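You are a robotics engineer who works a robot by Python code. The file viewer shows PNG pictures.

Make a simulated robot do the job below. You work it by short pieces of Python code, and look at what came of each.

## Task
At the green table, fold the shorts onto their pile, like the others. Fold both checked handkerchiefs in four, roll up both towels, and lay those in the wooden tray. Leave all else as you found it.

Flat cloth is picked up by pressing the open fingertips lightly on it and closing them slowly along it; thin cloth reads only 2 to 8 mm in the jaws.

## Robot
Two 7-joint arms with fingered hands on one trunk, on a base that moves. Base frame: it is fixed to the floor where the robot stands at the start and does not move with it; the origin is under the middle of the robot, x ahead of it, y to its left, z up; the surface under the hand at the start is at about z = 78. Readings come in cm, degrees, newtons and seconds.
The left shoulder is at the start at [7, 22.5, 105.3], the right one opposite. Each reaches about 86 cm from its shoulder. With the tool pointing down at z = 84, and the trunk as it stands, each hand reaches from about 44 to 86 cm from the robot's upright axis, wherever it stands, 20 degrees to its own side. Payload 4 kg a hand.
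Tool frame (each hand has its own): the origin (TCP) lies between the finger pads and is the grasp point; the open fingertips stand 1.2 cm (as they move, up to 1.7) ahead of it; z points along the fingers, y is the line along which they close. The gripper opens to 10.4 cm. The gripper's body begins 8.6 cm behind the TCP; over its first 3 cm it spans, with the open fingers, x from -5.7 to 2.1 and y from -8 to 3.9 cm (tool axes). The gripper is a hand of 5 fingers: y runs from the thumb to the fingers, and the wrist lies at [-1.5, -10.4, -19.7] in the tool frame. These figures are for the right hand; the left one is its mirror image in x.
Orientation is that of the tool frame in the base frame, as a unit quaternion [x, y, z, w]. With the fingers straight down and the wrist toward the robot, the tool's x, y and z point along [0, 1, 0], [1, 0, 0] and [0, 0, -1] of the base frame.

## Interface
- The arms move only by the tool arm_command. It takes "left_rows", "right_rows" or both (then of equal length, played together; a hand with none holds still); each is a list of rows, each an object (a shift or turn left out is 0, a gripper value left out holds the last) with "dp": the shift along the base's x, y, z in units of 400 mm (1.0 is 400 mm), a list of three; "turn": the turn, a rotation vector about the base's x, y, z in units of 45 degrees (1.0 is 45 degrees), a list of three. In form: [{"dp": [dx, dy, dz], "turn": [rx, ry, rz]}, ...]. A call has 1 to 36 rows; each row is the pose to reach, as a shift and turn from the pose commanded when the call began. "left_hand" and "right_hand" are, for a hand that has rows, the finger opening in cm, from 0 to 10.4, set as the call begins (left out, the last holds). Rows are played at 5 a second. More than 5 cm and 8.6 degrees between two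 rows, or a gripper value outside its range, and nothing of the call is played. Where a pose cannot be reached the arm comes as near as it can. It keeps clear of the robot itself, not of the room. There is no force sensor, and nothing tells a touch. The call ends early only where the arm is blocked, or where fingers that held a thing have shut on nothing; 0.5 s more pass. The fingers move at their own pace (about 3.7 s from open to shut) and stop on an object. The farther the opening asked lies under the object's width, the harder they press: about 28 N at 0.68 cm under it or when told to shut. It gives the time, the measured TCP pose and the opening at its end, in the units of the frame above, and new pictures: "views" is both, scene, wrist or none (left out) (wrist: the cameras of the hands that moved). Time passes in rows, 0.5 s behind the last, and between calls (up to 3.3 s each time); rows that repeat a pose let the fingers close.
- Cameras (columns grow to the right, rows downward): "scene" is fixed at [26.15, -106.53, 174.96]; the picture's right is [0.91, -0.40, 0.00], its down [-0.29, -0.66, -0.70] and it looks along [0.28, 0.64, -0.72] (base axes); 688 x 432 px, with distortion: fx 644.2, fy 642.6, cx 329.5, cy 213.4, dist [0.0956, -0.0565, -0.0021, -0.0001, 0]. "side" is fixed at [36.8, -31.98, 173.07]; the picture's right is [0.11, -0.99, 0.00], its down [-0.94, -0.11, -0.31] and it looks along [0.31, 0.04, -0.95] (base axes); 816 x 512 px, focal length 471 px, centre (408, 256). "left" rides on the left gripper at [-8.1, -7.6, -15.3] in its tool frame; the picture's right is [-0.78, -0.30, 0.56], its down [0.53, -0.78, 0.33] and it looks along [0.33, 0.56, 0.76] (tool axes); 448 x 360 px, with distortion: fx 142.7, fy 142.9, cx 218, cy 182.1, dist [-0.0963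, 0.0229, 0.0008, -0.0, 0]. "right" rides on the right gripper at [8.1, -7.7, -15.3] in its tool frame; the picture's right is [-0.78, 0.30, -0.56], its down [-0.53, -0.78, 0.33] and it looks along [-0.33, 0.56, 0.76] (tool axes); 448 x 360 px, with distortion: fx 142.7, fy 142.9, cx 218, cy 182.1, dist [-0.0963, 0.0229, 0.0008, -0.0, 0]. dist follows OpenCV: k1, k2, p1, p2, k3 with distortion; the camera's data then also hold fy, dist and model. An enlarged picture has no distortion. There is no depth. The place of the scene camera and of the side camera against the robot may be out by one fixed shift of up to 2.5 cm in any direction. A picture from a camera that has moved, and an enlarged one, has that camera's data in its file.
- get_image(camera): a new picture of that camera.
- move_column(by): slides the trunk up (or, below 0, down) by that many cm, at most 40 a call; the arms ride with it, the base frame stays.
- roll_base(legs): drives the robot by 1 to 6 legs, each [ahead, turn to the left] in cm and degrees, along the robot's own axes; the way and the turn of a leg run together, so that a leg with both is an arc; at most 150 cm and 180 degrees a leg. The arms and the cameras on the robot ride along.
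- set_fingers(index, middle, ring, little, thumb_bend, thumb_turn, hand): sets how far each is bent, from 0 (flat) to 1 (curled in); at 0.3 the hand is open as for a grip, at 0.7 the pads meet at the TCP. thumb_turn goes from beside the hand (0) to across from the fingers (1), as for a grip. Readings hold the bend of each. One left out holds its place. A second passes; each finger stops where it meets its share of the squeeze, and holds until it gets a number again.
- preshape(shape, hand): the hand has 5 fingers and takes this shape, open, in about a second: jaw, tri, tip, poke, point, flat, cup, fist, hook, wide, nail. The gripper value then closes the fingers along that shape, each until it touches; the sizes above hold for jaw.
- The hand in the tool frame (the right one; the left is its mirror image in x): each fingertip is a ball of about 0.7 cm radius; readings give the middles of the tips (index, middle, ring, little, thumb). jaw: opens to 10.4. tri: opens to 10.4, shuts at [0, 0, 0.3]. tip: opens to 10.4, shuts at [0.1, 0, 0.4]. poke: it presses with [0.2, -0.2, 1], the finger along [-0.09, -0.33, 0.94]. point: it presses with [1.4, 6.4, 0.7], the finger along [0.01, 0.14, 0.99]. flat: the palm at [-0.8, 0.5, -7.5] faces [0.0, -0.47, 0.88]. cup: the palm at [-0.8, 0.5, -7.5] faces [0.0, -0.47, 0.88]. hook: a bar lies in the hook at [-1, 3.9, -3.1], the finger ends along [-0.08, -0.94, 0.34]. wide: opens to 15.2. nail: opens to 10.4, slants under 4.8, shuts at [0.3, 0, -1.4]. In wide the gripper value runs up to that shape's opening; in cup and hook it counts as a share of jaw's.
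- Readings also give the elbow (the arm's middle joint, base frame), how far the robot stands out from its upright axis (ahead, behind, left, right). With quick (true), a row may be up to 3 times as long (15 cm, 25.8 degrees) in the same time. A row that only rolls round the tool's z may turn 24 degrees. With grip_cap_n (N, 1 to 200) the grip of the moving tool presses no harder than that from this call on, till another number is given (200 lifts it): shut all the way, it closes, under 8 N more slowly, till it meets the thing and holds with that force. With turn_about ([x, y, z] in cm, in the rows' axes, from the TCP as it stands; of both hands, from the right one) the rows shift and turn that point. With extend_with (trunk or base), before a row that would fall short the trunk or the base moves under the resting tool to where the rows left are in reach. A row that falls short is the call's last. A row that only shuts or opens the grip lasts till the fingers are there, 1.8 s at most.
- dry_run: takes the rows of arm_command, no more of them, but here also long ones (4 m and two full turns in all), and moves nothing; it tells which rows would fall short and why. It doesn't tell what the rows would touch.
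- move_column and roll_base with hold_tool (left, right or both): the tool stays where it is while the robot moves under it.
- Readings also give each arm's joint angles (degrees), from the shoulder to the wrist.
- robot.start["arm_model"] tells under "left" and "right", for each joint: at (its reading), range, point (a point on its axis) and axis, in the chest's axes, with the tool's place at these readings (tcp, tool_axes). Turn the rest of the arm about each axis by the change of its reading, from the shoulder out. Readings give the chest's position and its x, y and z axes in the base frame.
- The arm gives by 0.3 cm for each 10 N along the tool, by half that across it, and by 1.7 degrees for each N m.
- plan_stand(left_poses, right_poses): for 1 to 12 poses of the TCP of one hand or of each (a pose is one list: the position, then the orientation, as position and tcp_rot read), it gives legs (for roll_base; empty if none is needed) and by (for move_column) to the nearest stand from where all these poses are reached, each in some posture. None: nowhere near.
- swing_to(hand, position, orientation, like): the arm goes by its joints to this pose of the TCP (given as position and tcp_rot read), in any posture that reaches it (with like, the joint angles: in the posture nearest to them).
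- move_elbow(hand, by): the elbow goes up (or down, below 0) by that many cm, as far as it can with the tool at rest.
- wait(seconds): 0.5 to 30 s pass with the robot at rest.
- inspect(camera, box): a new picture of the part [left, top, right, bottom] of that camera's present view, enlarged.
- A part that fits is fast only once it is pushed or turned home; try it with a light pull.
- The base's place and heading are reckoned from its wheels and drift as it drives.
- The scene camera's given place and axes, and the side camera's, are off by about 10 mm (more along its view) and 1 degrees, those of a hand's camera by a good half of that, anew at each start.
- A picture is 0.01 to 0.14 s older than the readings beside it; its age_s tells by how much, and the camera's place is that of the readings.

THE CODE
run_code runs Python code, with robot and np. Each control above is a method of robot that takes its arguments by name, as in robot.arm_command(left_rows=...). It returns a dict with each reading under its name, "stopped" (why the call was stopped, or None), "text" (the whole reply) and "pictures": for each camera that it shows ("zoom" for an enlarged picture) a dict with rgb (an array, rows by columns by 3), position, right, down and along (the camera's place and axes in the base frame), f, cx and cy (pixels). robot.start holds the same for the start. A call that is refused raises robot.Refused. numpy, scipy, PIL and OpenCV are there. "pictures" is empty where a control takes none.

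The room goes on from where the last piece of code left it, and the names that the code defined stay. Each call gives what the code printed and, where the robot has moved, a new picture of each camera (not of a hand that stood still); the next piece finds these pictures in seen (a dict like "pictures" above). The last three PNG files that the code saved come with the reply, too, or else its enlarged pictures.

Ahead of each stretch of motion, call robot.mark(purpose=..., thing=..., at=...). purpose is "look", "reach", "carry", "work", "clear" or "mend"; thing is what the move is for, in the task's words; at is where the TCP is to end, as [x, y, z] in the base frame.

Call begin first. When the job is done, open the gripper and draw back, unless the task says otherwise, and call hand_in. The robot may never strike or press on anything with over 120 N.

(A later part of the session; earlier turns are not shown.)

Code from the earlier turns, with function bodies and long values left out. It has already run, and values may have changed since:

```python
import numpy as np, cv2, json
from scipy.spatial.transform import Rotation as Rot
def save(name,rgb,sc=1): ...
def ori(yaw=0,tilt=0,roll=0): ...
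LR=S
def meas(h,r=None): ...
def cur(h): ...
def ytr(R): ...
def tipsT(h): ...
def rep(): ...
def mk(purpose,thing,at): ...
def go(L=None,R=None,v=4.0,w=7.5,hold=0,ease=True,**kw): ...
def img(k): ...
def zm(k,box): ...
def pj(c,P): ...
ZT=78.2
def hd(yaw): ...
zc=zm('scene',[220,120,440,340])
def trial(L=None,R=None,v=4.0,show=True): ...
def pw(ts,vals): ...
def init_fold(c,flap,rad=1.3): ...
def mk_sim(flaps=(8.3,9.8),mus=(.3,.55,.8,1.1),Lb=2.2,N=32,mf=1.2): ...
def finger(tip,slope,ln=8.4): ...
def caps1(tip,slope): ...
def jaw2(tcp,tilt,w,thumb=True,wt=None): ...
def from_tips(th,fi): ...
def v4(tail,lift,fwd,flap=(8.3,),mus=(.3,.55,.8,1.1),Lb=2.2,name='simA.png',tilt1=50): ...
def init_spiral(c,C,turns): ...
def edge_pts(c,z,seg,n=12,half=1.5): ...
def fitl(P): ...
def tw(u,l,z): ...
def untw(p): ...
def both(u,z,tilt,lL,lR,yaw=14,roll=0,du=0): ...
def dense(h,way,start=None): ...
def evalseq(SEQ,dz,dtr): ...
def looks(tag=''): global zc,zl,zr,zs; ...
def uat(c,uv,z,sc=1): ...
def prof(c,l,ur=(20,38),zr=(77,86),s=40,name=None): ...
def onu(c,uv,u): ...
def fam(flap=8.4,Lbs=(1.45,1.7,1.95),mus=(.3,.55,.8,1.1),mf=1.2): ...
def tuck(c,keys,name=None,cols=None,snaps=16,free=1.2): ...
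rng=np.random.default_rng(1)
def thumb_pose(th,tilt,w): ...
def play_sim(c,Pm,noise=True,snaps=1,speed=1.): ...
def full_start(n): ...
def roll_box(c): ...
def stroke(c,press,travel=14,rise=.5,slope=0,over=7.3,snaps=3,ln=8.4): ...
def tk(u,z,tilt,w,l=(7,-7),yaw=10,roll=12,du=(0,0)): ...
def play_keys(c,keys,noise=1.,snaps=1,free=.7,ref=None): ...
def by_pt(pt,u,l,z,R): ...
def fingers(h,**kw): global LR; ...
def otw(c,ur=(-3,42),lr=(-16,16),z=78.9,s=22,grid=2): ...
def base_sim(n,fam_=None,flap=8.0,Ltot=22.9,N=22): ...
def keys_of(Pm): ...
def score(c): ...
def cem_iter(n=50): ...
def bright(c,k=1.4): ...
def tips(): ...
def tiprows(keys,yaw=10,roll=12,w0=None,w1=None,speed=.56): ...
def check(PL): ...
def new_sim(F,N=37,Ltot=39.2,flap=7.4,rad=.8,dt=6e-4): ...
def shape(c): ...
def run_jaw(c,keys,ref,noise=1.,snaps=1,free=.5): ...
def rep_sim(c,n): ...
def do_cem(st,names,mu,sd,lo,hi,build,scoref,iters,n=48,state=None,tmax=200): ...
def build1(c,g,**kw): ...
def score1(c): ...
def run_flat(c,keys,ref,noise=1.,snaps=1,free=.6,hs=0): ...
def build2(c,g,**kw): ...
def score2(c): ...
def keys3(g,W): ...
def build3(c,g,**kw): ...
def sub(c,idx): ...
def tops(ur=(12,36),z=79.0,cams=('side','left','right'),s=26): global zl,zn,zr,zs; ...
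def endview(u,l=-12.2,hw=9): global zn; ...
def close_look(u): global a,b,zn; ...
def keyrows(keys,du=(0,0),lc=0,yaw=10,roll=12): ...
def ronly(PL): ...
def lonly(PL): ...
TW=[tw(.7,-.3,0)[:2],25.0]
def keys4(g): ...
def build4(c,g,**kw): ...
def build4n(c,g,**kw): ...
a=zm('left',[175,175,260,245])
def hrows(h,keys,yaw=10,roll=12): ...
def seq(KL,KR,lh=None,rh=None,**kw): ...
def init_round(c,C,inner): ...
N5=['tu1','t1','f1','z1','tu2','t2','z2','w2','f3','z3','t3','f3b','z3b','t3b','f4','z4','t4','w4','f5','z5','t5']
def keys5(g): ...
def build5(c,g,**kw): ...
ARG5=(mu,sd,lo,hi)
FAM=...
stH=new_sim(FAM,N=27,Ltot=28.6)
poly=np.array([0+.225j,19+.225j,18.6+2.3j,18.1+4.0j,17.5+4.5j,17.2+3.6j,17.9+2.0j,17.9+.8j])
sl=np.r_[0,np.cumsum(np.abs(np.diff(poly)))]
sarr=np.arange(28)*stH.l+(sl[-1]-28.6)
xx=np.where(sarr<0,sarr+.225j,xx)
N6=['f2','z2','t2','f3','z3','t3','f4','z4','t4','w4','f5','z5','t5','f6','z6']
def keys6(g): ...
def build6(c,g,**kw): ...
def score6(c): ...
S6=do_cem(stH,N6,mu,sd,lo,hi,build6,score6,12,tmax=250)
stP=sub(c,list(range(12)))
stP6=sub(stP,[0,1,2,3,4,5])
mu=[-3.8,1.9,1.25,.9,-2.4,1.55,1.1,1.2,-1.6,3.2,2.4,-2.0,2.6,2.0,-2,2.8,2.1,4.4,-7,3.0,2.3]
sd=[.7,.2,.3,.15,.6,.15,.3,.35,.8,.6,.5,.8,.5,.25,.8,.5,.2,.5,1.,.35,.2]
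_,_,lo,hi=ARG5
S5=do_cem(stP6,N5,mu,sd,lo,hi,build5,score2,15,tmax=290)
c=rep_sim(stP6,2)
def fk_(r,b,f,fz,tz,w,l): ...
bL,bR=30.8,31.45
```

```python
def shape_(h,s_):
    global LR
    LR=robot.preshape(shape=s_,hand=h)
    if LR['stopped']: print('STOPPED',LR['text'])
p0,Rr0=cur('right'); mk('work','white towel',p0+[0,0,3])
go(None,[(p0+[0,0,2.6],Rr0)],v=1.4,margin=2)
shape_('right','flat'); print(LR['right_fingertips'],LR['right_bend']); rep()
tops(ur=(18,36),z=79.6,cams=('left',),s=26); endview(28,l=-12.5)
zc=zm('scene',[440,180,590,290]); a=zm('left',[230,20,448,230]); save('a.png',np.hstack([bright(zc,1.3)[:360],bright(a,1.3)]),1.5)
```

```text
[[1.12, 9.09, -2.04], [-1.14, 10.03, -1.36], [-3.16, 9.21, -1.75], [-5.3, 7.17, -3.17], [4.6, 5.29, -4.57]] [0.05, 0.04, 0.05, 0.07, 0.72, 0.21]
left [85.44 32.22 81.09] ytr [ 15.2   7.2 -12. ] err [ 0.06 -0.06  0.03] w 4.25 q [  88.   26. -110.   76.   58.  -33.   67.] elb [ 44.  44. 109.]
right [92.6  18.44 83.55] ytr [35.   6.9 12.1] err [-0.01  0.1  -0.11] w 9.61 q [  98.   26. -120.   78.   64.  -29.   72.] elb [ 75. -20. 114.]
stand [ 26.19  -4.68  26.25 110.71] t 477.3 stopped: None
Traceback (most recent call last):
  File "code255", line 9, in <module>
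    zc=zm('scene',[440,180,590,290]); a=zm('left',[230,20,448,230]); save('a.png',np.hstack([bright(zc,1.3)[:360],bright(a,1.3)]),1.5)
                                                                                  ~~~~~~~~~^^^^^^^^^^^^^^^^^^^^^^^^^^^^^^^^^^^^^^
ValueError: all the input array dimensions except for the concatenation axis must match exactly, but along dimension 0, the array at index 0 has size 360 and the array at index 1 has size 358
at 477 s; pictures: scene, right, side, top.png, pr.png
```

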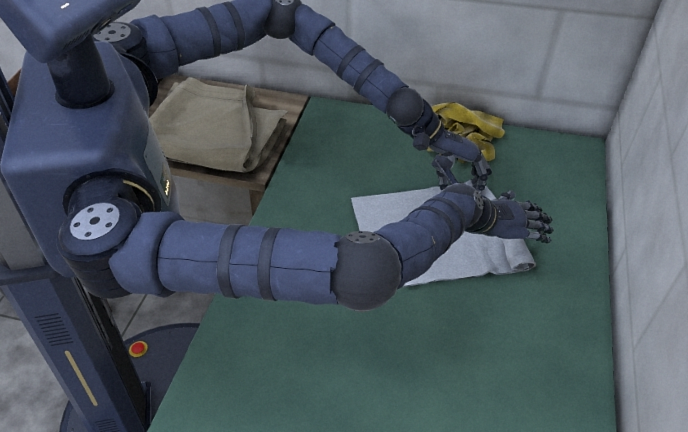

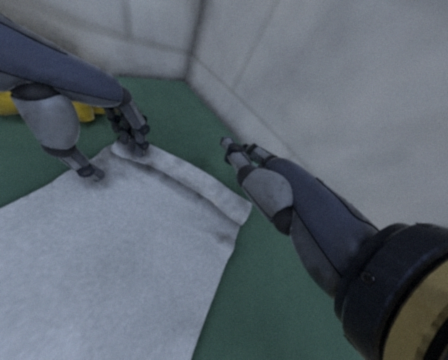

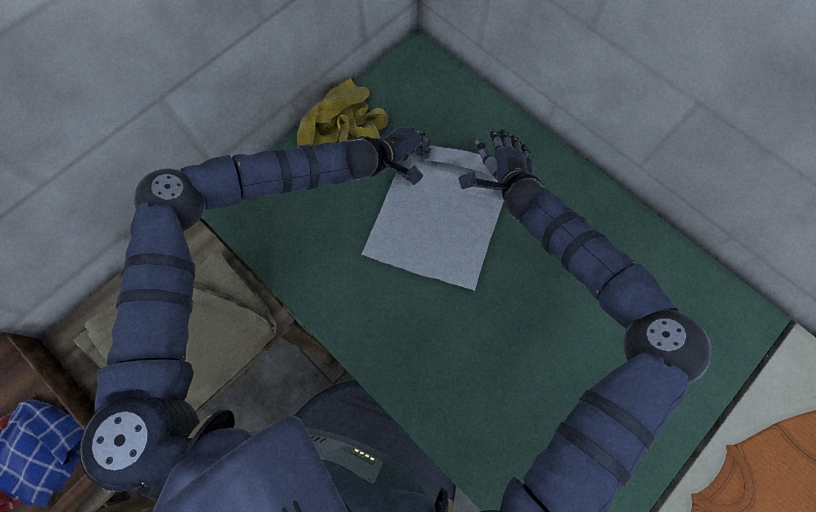

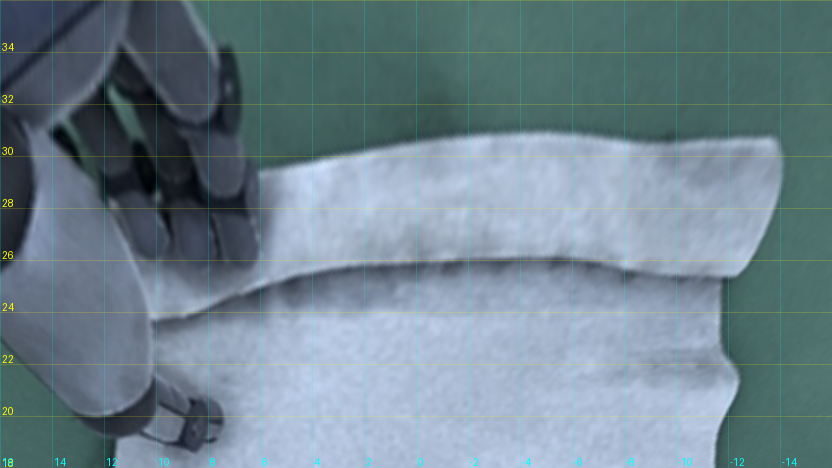

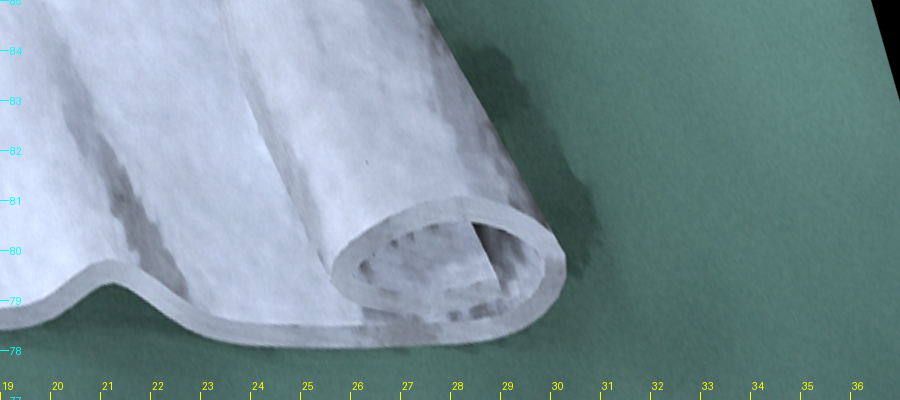

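```python
a=zm('left',[250,0,448,160]); save('a.png',bright(a,1.5),2)
b=zm('right',[200,120,330,250]); save('b.png',bright(b,1.5),1.6)
zc=zm('side',[450,115,560,215]); save('c.png',bright(zc,1.5),1)
pR,RRm=meas('right')
for t in tipsT('right'): print(np.round(pj(a,t)*2),np.round(pj(b,t)*1.6),np.round(pj(zc,t)))
```

```text
[ 63. 415.] [244. 140.] [345. 103.]
[ 91. 405.] [280. 168.] [393. 103.]
[152. 375.] [320. 208.] [439. 130.]
[260. 309.] [384. 265.] [494. 174.]
[ 71. 390.] [186. 106.] [271. 141.]
at 477 s; pictures: a.png, b.png, c.png
```

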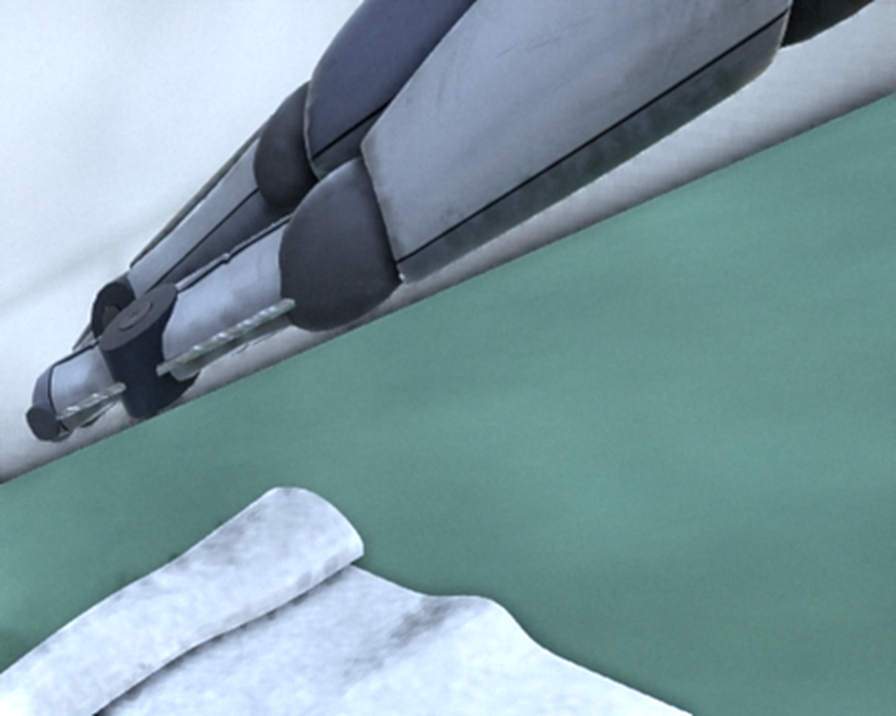

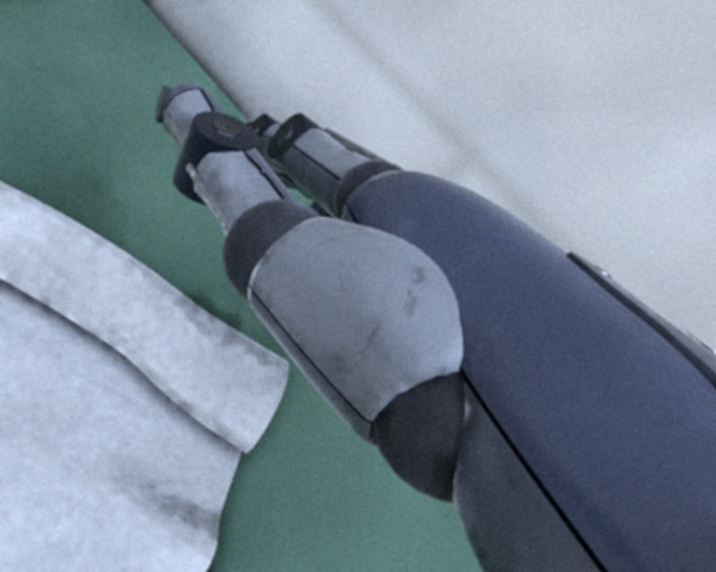

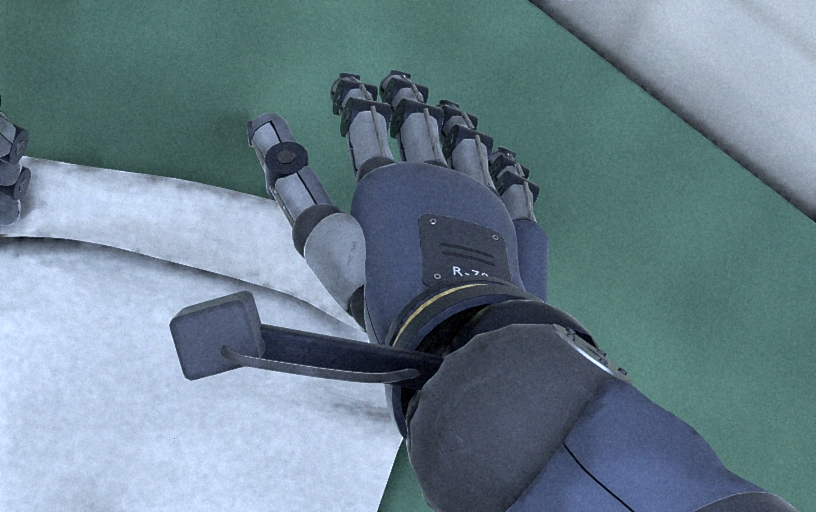

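```python
import inspect as _insp, types
names=[k for k,v in list(globals().items()) if isinstance(v,types.FunctionType) and not k.startswith('_')]
rep()
c=img('scene'); save('a.png',c['rgb'],2)
c=img('side'); save('b.png',c['rgb'],2)
tops((-3,36),79.0)
```

```text
left [85.44 32.22 81.09] ytr [ 15.2   7.2 -12. ] err [ 0.06 -0.06  0.03] w 4.25 q [  88.   26. -110.   76.   58.  -33.   67.] elb [ 44.  44. 109.]
right [92.6  18.44 83.55] ytr [35.   6.9 12.1] err [-0.01  0.1  -0.11] w 9.61 q [  98.   26. -120.   78.   64.  -29.   72.] elb [ 75. -20. 114.]
stand [ 26.19  -4.68  26.25 110.71] t 477.3 stopped: None
at 477 s; pictures: a.png, b.png
```

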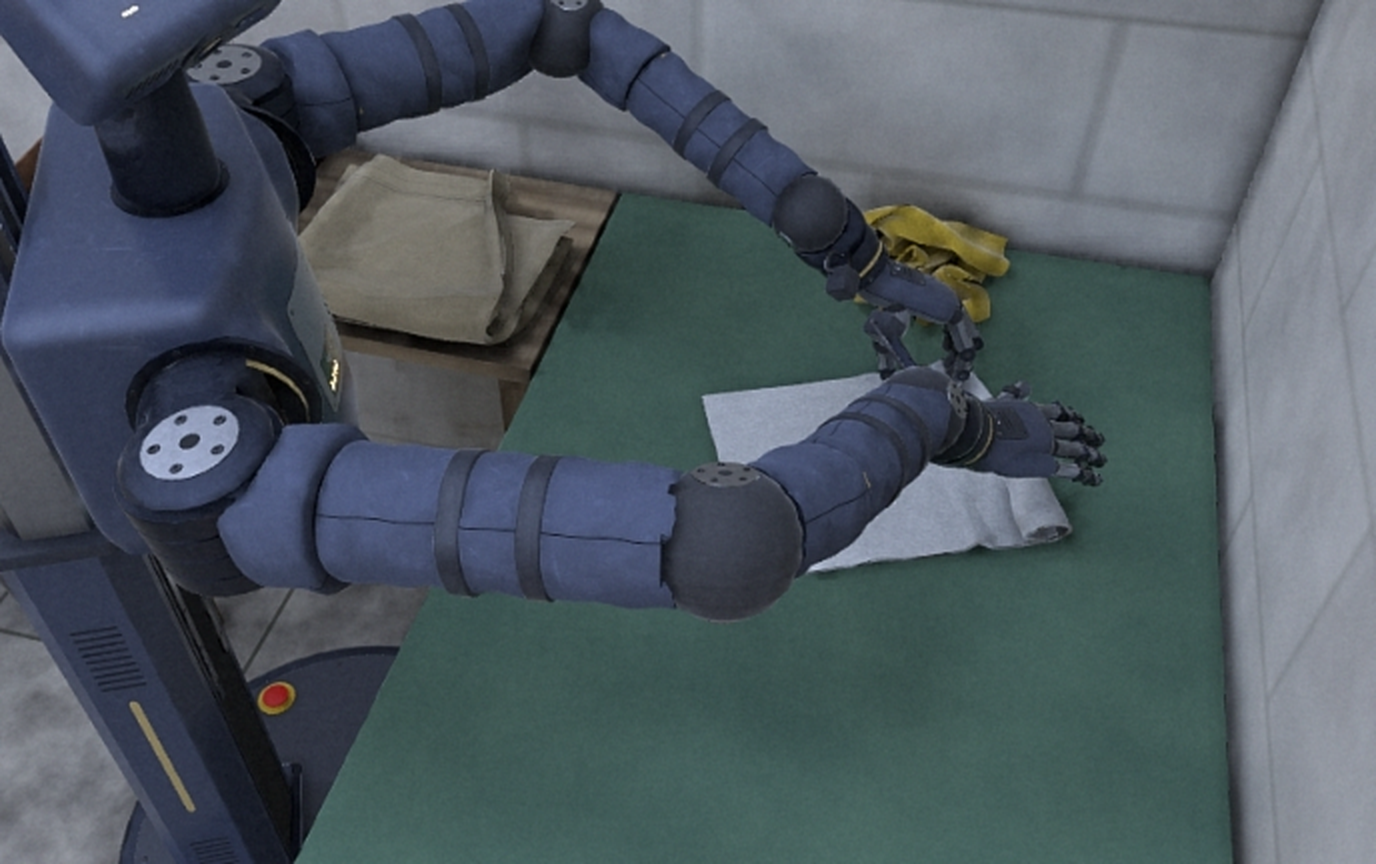

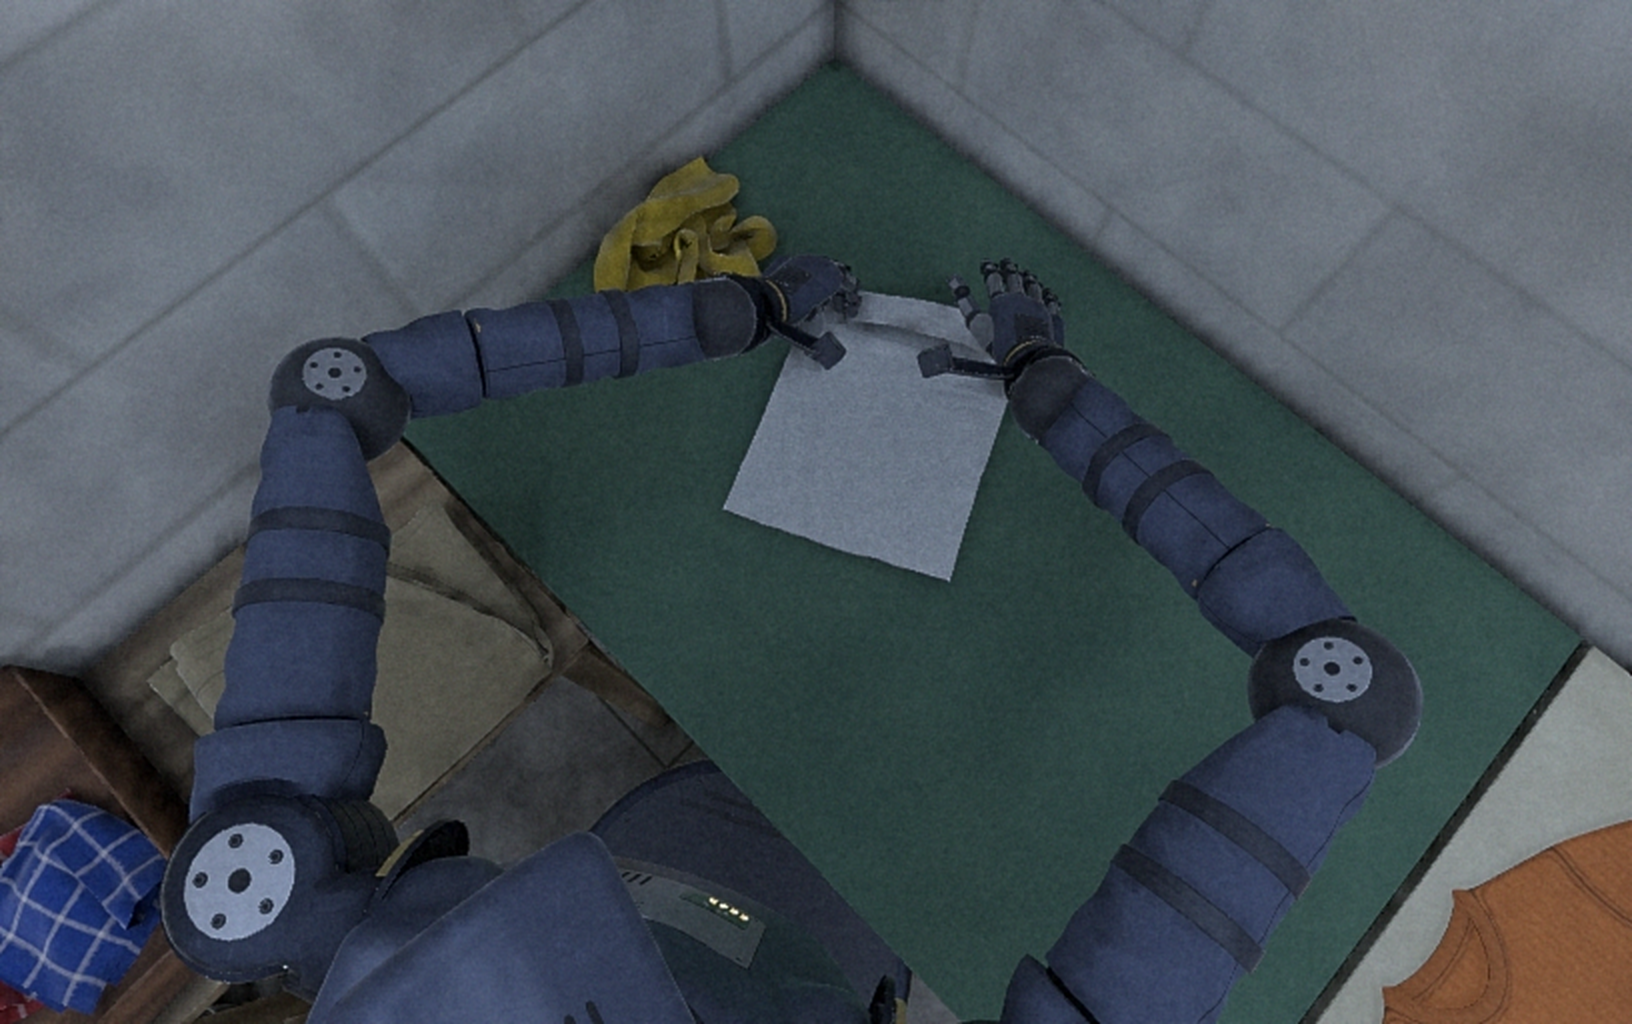

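```python
import os; print(os.getcwd())
tops((12,36),79.0); endview(27)
```

```text
/workdir/runs/start0
at 477 s; pictures: top.png, pr.png
```

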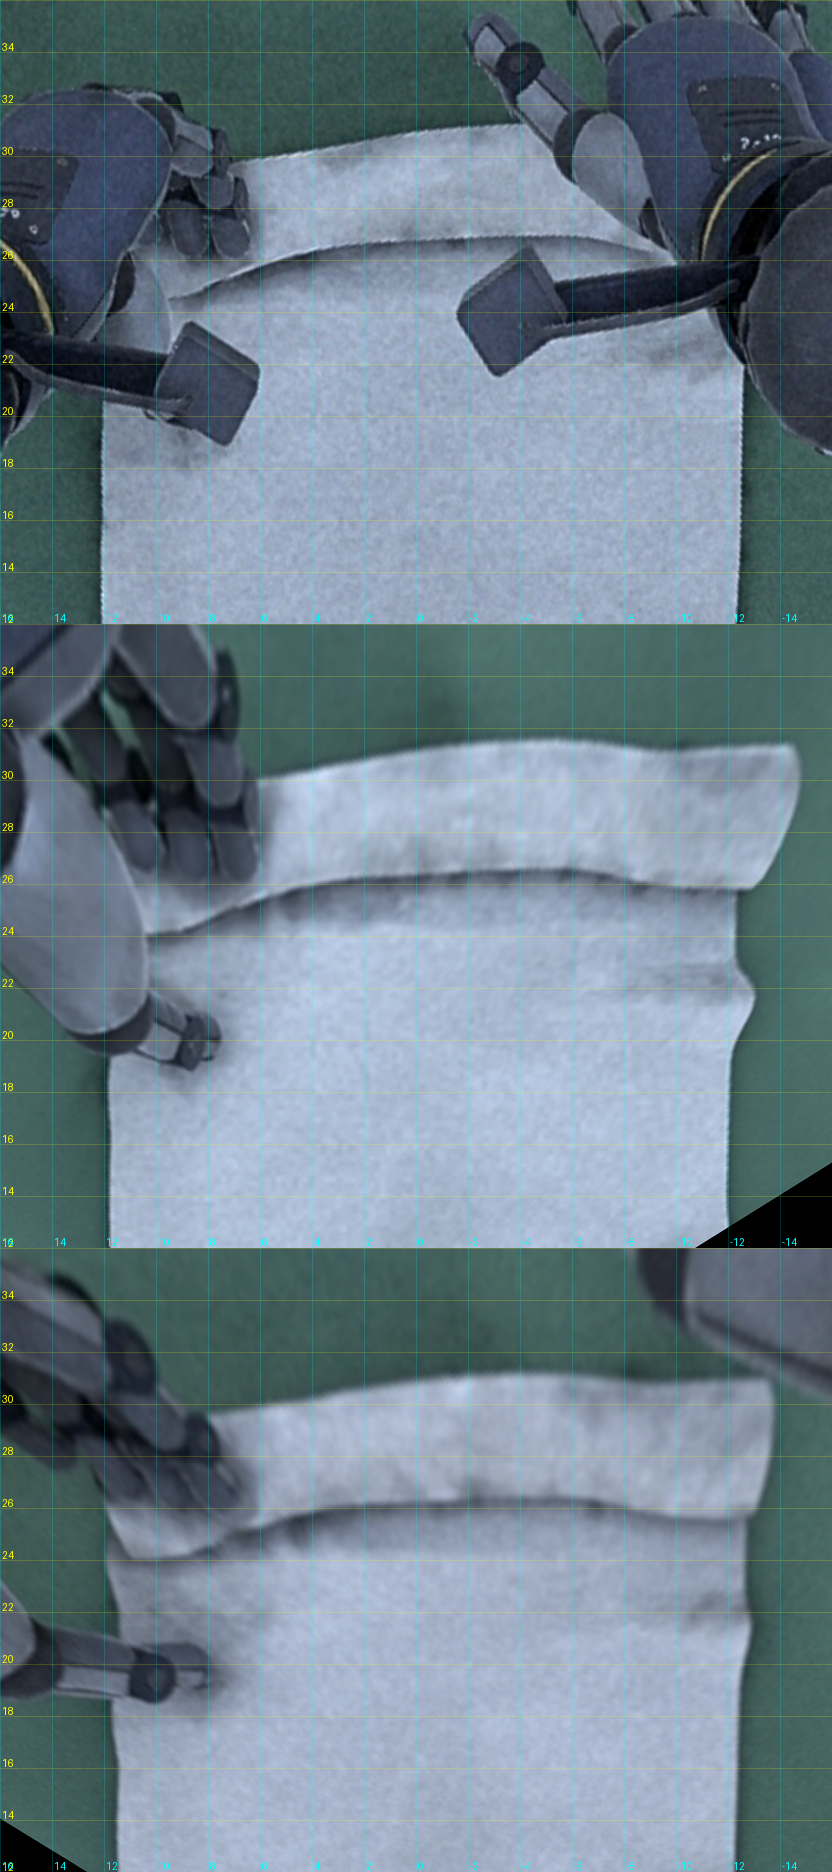

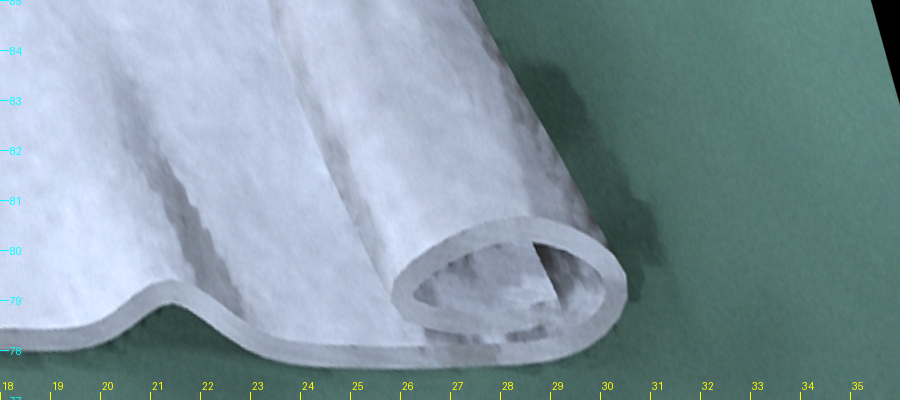

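```python
def flatR(h,slope,yaw=25):
    sg=1 if h=='right' else -1
    return Rot.from_rotvec(hd(TW[1]+90)*np.radians(slope)).as_matrix()@ori(TW[1]+sg*yaw,42.5,0)
def flatp(h,u,z,slope=18,l=None,yaw=25):
    "flat hand by the point between middle and ring tips: towel u, height over the table"
    sg=1 if h=='right' else -1; l=-sg*5.2 if l is None else l
    R=flatR(h,slope,yaw); return (tw(u,l,ZT+z)-R@np.array([-2.15*sg,9.62,-1.55]),R)
def onroll(h,c,gap,over,slope=18,**kw):
    "roll centre c, gap under the pads there, tips 'over' cm beyond the centre"
    return flatp(h,c+over,gap+.8/np.cos(np.radians(slope))-over*np.tan(np.radians(slope)),slope,**kw)
FT=np.array(LR['right_fingertips'])
def showflat(h,pose):
    p,R=pose; F=FT*np.array([1 if h=='right' else -1,1,1]); sg=1 if h=='right' else -1
    pts=list(F)+[np.array([sg*1,3,-7.6]),np.array([sg*8.1,-7.7,-15.3]),np.array([-1.5*sg,-10.4,-19.7])]
    print(h,ytr(R).round(1),' '.join('%s(%.1f,%.1f,%.1f)'%(n,*(untw(p+R@q)-[0,0,ZT])) for n,q in zip(['i','m','r','l','th','mcp','cam','wr'],pts)))
print({k:v for k,v in LR.items() if 'right' in k and 'bend' in k or 'fing' in k})
showflat('right',cur('right'))
r0=onroll('right',28.1,2.15,6.2); r1=onroll('right',22.8,2.5,1.0)
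l0=onroll('left',26.9,2.15,6.2); l1=onroll('left',22.8,2.5,2.2)
for h,p in (('right',r0),('right',r1),('left',l0),('left',l1)): showflat(h,p)
trial(R=[(r0[0]+[0,0,2],r0[1]),r0,r1],v=2)
trial(L=[(cur('left')[0]+[0,0,3],cur('left')[1]),(l0[0]+[0,0,2],l0[1]),l0,l1],v=2)
for c in (15,8,3):
    print(c); a=onroll('left',c,3.8,1); b=onroll('right',c,3.8,1)
    trial(L=[(cur('left')[0]+[0,0,3],cur('left')[1]),l0,a],R=[(r0[0]+[0,0,2],r0[1]),r0,b],v=2)
```

```text
{'left_fingertips': [[-0.59, 2.94, 0.42], [1.06, 2.87, 0.41], [2.88, 3.01, 0.01], [4.16, 3.07, -1.21], [0.05, -2.93, 0.29]], 'right_bend': [0.05, 0.04, 0.05, 0.07, 0.72, 0.21], 'right_fingertips': [[1.12, 9.09, -2.04], [-1.14, 10.03, -1.36], [-3.16, 9.21, -1.75], [-5.3, 7.17, -3.17], [4.6, 5.29, -4.57]]}
right [35.   6.9 12. ] i(31.6,-6.0,8.7) m(33.0,-7.9,7.7) r(32.5,-10.0,7.6) l(30.7,-12.7,8.3) th(27.1,-3.8,11.5) mcp(25.2,-8.2,13.4) cam(12.8,-4.7,21.1) wr(11.5,-15.3,23.0)
right [48.9 26.1  7.5] i(32.4,-2.5,1.6) m(34.3,-4.1,1.1) r(34.3,-6.3,0.8) l(32.9,-9.3,0.9) th(26.9,-1.3,2.7) mcp(25.3,-6.1,3.9) cam(10.7,-5.2,7.0) wr(10.7,-16.0,8.5)
right [48.9 26.1  7.5] i(21.9,-2.5,3.6) m(23.8,-4.1,3.2) r(23.8,-6.3,2.9) l(22.4,-9.3,3.0) th(16.4,-1.3,4.7) mcp(14.8,-6.1,5.9) cam(0.2,-5.2,9.0) wr(0.2,-16.0,10.5)
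left [ 1.1 26.1 -7.5] i(31.2,2.5,1.6) m(33.1,4.1,1.1) r(33.1,6.3,0.8) l(31.7,9.3,0.9) th(25.7,1.3,2.7) mcp(24.1,6.1,3.9) cam(9.5,5.2,7.0) wr(9.5,16.0,8.5)
left [ 1.1 26.1 -7.5] i(23.1,2.5,3.3) m(25.0,4.1,2.8) r(25.0,6.3,2.5) l(23.6,9.3,2.6) th(17.6,1.3,4.3) mcp(16.0,6.1,5.5) cam(1.4,5.2,8.7) wr(1.4,16.0,10.1)
12 rows: every row is in reach
    right [ 65.  38. -95.  96.  -1. -34.  91.] [ 73. -28.  99.] (np.float64(3.5), 'wrist/green', 5)
12 rows: every row is in reach
    left [ 61.  36. -89.  91.   3. -30.  82.] [37. 45. 97.] (np.float64(3.5), 'wrist/green', 7)
15
20 rows: every row is in reach
    left [ 56.  44. -88. 112.  -3. -42.  84.] [32. 47. 97.] (np.float64(3.5), 'wrist/green', 10)
    right [ 61.  45. -95. 113.  -6. -45.  92.] [ 72. -32.  99.] (np.float64(3.5), 'wrist/green', 9)
8
24 rows: every row is in reach
    left [ 49.  48. -88. 124. -10. -50.  85.] [28. 47. 95.] (np.float64(2.3), 'fore/pile', 22)
    right [ 55.  48. -96. 125. -13. -55.  93.] [ 70. -34.  97.] (np.float64(3.5), 'wrist/green', 10)
3
26 rows: every row is in reach
    left [ 44.  50. -89. 132. -16. -56.  86.] [26. 47. 94.] (np.float64(1.6), 'fore/pile', 22)
    right [ 50.  50. -97. 133. -19. -61.  93.] [ 69. -35.  96.] (np.float64(3.5), 'wrist/green', 11)
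at 477 s; pictures: scene, side
```

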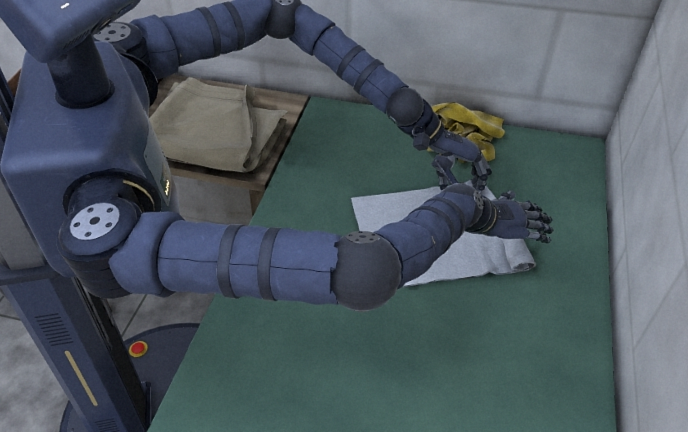

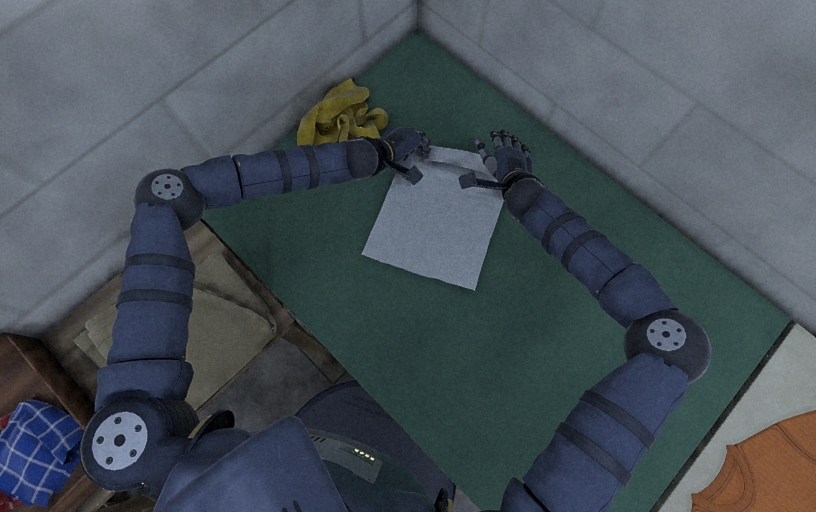

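```python
r0=onroll('right',28.1,2.25,6.2,l=-5.7)
mk('reach','white towel roll',r0[0])
go(R=[(r0[0]+[0,0,1.8],r0[1]),r0],v=[2.5,.9])
rep(); close_look(27)
zs=zm('side',[345,105,555,305]); save('top.png',otw(zs,ur=(8,38),z=80,s=26),1)
```

```text
left [85.44 32.21 81.09] ytr [ 15.2   7.2 -12. ] err [ 0.05 -0.07  0.03] w 4.25 q [  88.   26. -110.   76.   58.  -33.   67.] elb [ 44.  44. 109.]
right [94.47 21.06 73.91] ytr [49.1 26.1  7.6] err [-0.    0.06 -0.07] w 0.0 q [ 68.  26. -96.  66.   7. -16.  86.] elb [ 73. -21.  99.]
stand [ 26.2   -4.69  26.25 110.71] t 479.1 stopped: None
at 479 s; pictures: scene, right, side, a.png, pr.png, top.png
```

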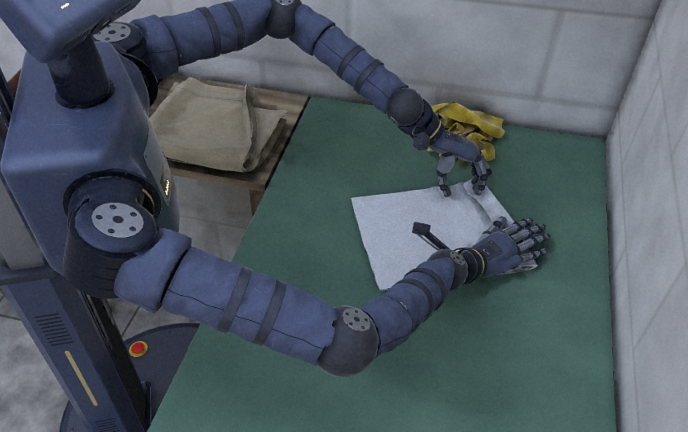

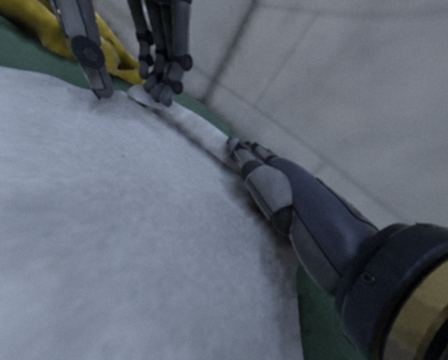

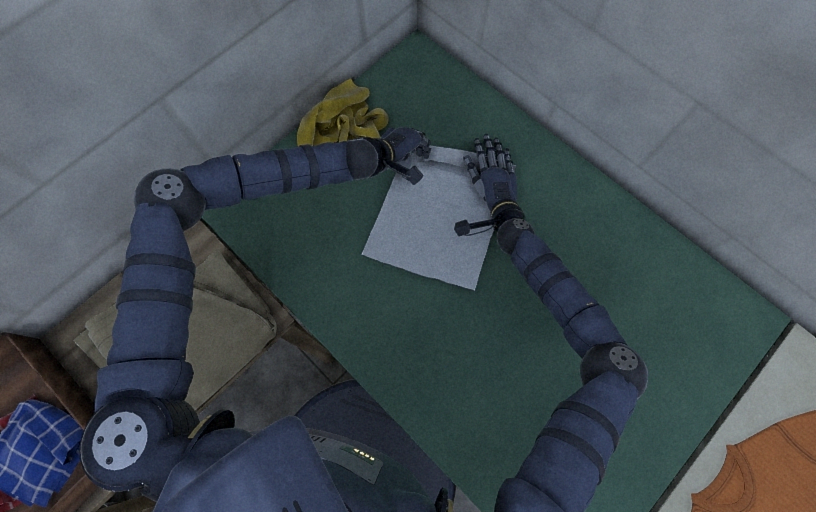

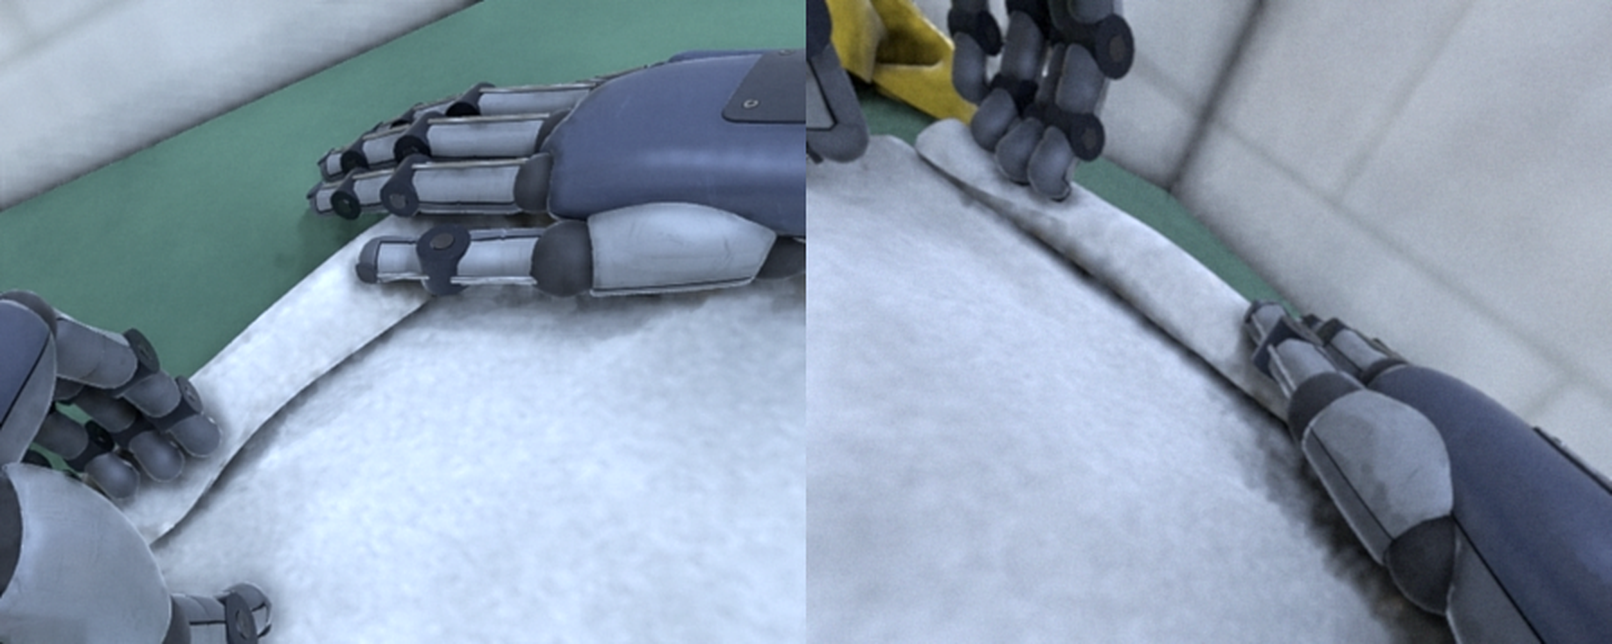

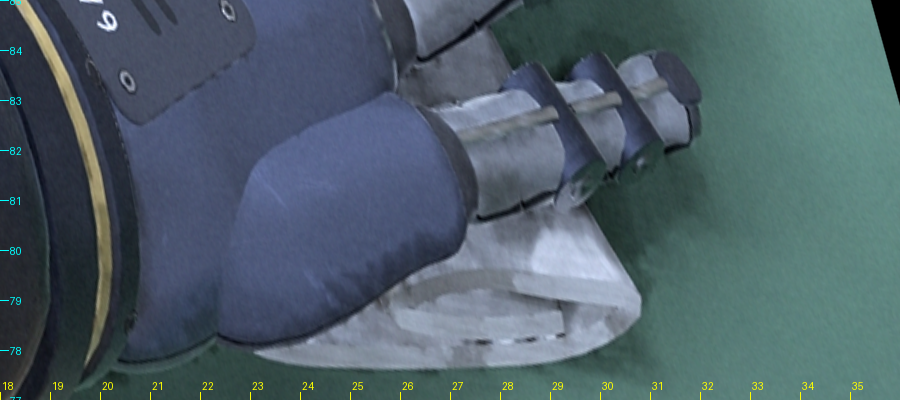

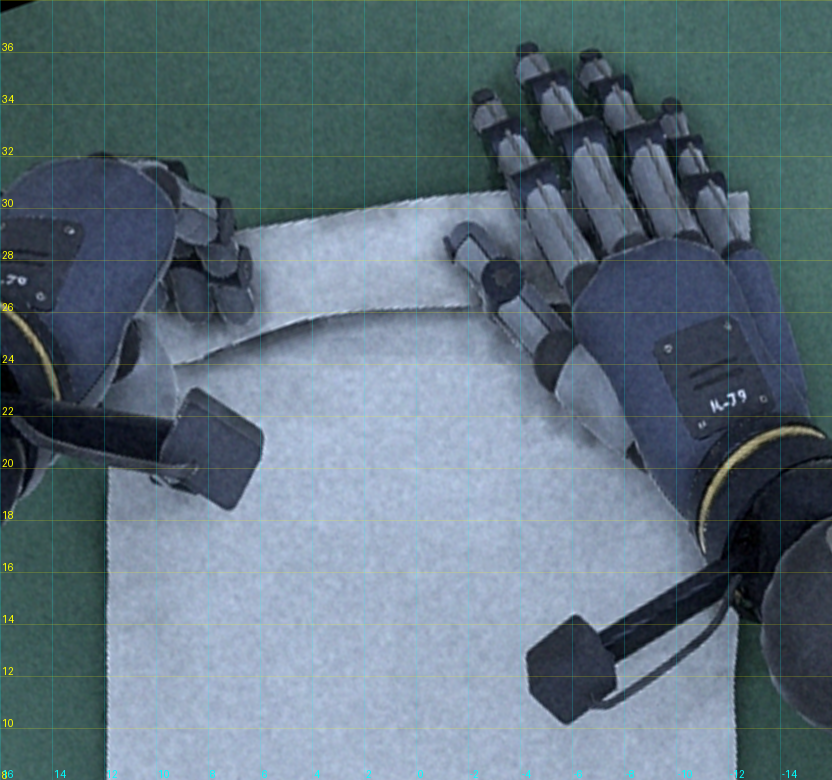

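```python
p,R=cur('left')
l0=onroll('left',27.0,2.35,6.2,l=5.9)
mk('reach','white towel roll',l0[0])
go(L=[(p+[0,0,2.6],R)],v=1.2)
shape_('left','flat')
go(L=[(l0[0]+[0,0,1.8],l0[1]),l0],v=[2.5,.9])
rep(); close_look(27)
zs=zm('side',[345,105,555,305]); save('top.png',otw(zs,ur=(8,38),z=80,s=26),1)
```

```text
left [88.11 32.15 74.07] ytr [ 1.4 26.2 -7.6] err [ 0.06 -0.   -0.01] w 0.0 q [ 66.  26. -92.  67.  12. -16.  77.] elb [42. 42. 98.]
right [94.48 21.08 73.9 ] ytr [49.  26.   7.5] err [ 0.01  0.07 -0.08] w 0.0 q [ 68.  26. -96.  66.   7. -16.  86.] elb [ 73. -21.  99.]
stand [ 26.19  -4.68  26.25 110.56] t 482.7 stopped: None
at 483 s; pictures: scene, left, side, a.png, pr.png, top.png
```

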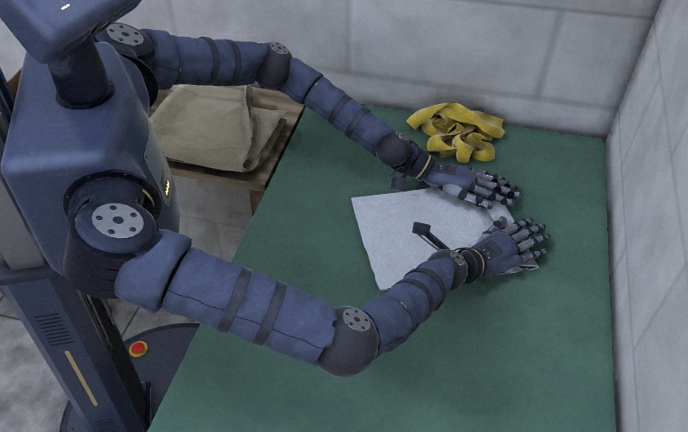

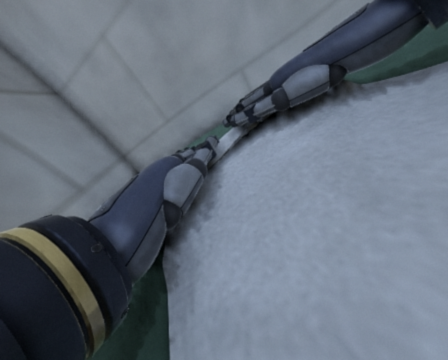

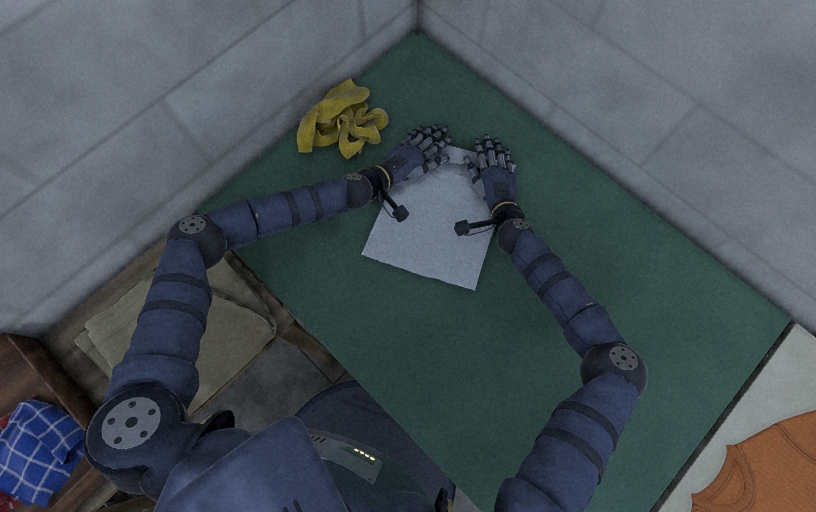

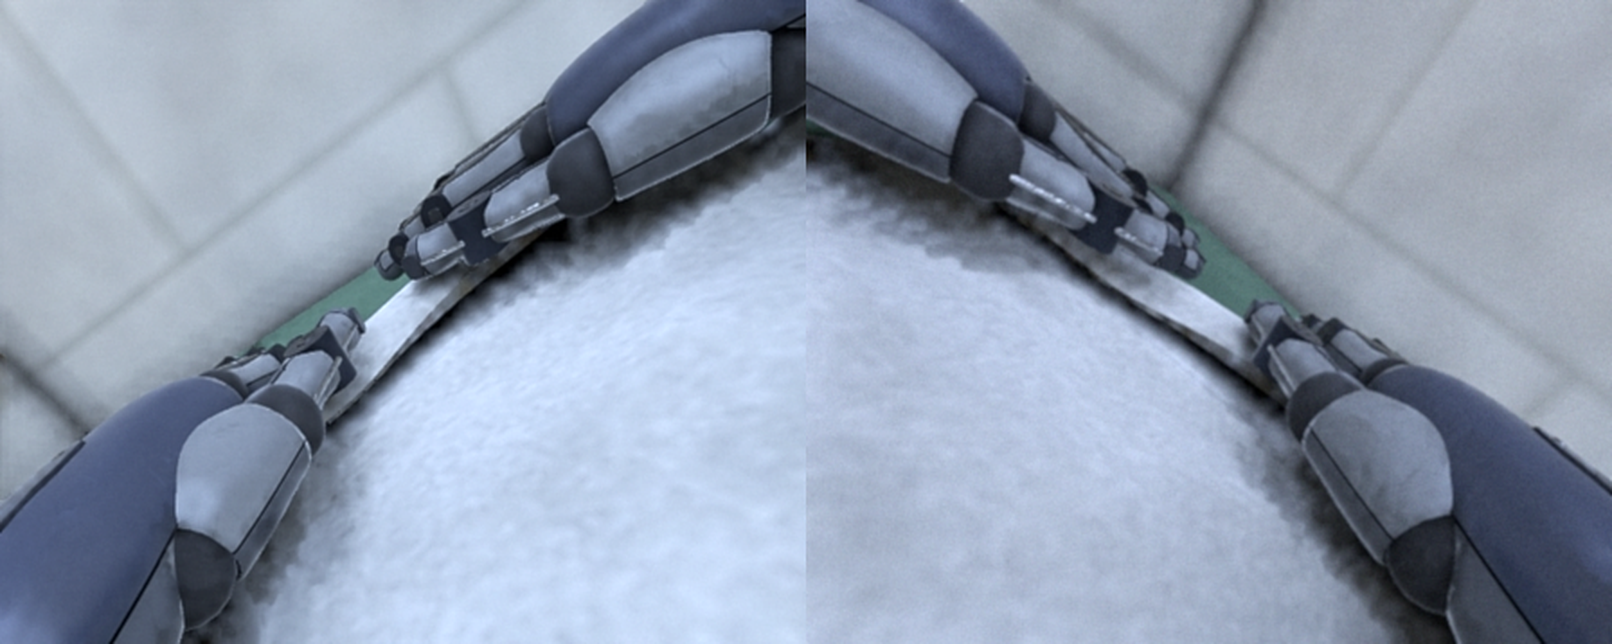

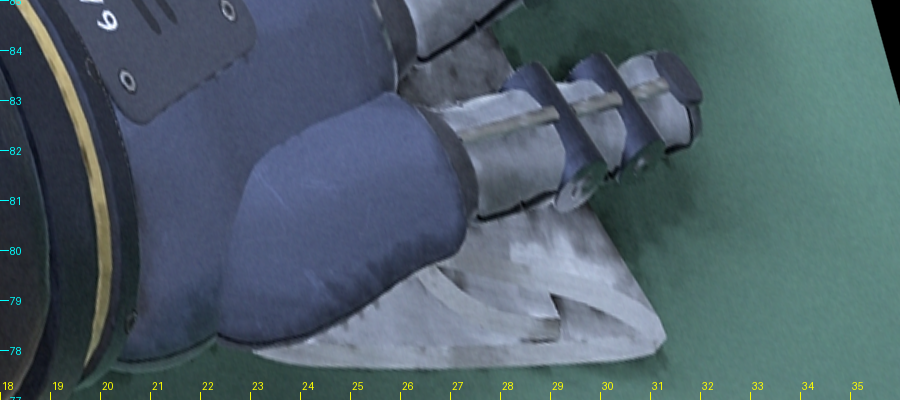

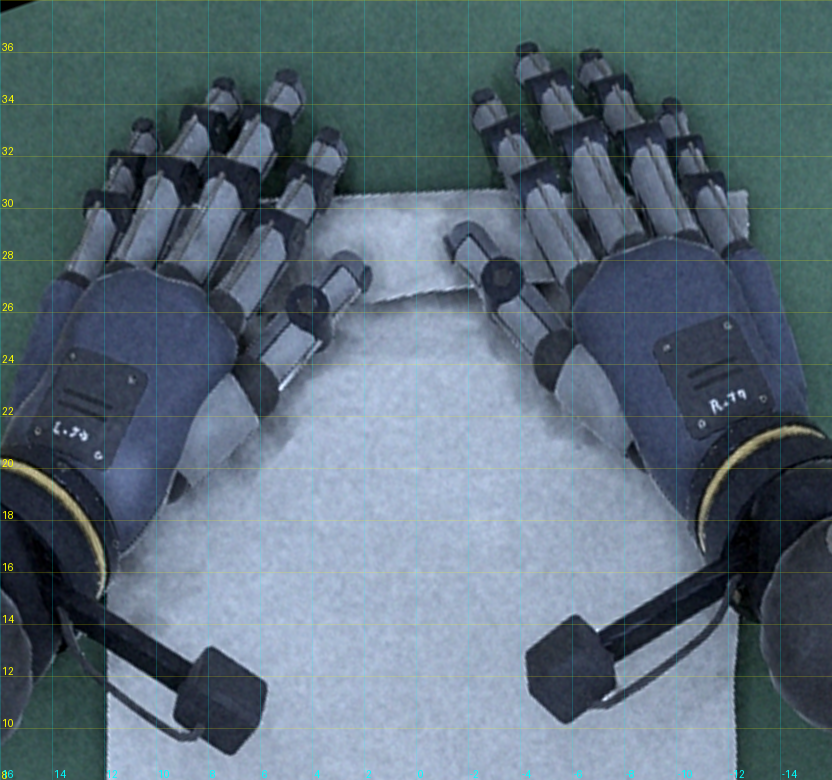

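```python
r1=onroll('right',25.4,2.55,3.5,l=-5.7); l1=onroll('left',24.9,2.6,4.1,l=5.9)
mk('work','roll up the white towel',r1[0])
go(L=[l1],R=[r1],v=1.0)
rep(); close_look(26)
zs=zm('side',[345,105,555,305]); save('top.png',otw(zs,ur=(-2,36),z=80,s=24),1)
```

```text
left [84.28 30.26 75.01] ytr [ 1.4 26.2 -7.6] err [ 0.03 -0.12 -0.  ] w 0.0 q [ 63.  32. -90.  81.   7. -24.  80.] elb [39. 44. 98.]
right [89.55 18.8  75.04] ytr [49.1 26.1  7.6] err [-0.02  0.08 -0.12] w 0.0 q [ 66.  34. -95.  83.   2. -26.  88.] elb [ 73. -25.  99.]
stand [ 26.19  -4.7   26.25 110.67] t 484.5 stopped: None
at 484 s; pictures: scene, right, left, side, a.png, pr.png, top.png
```

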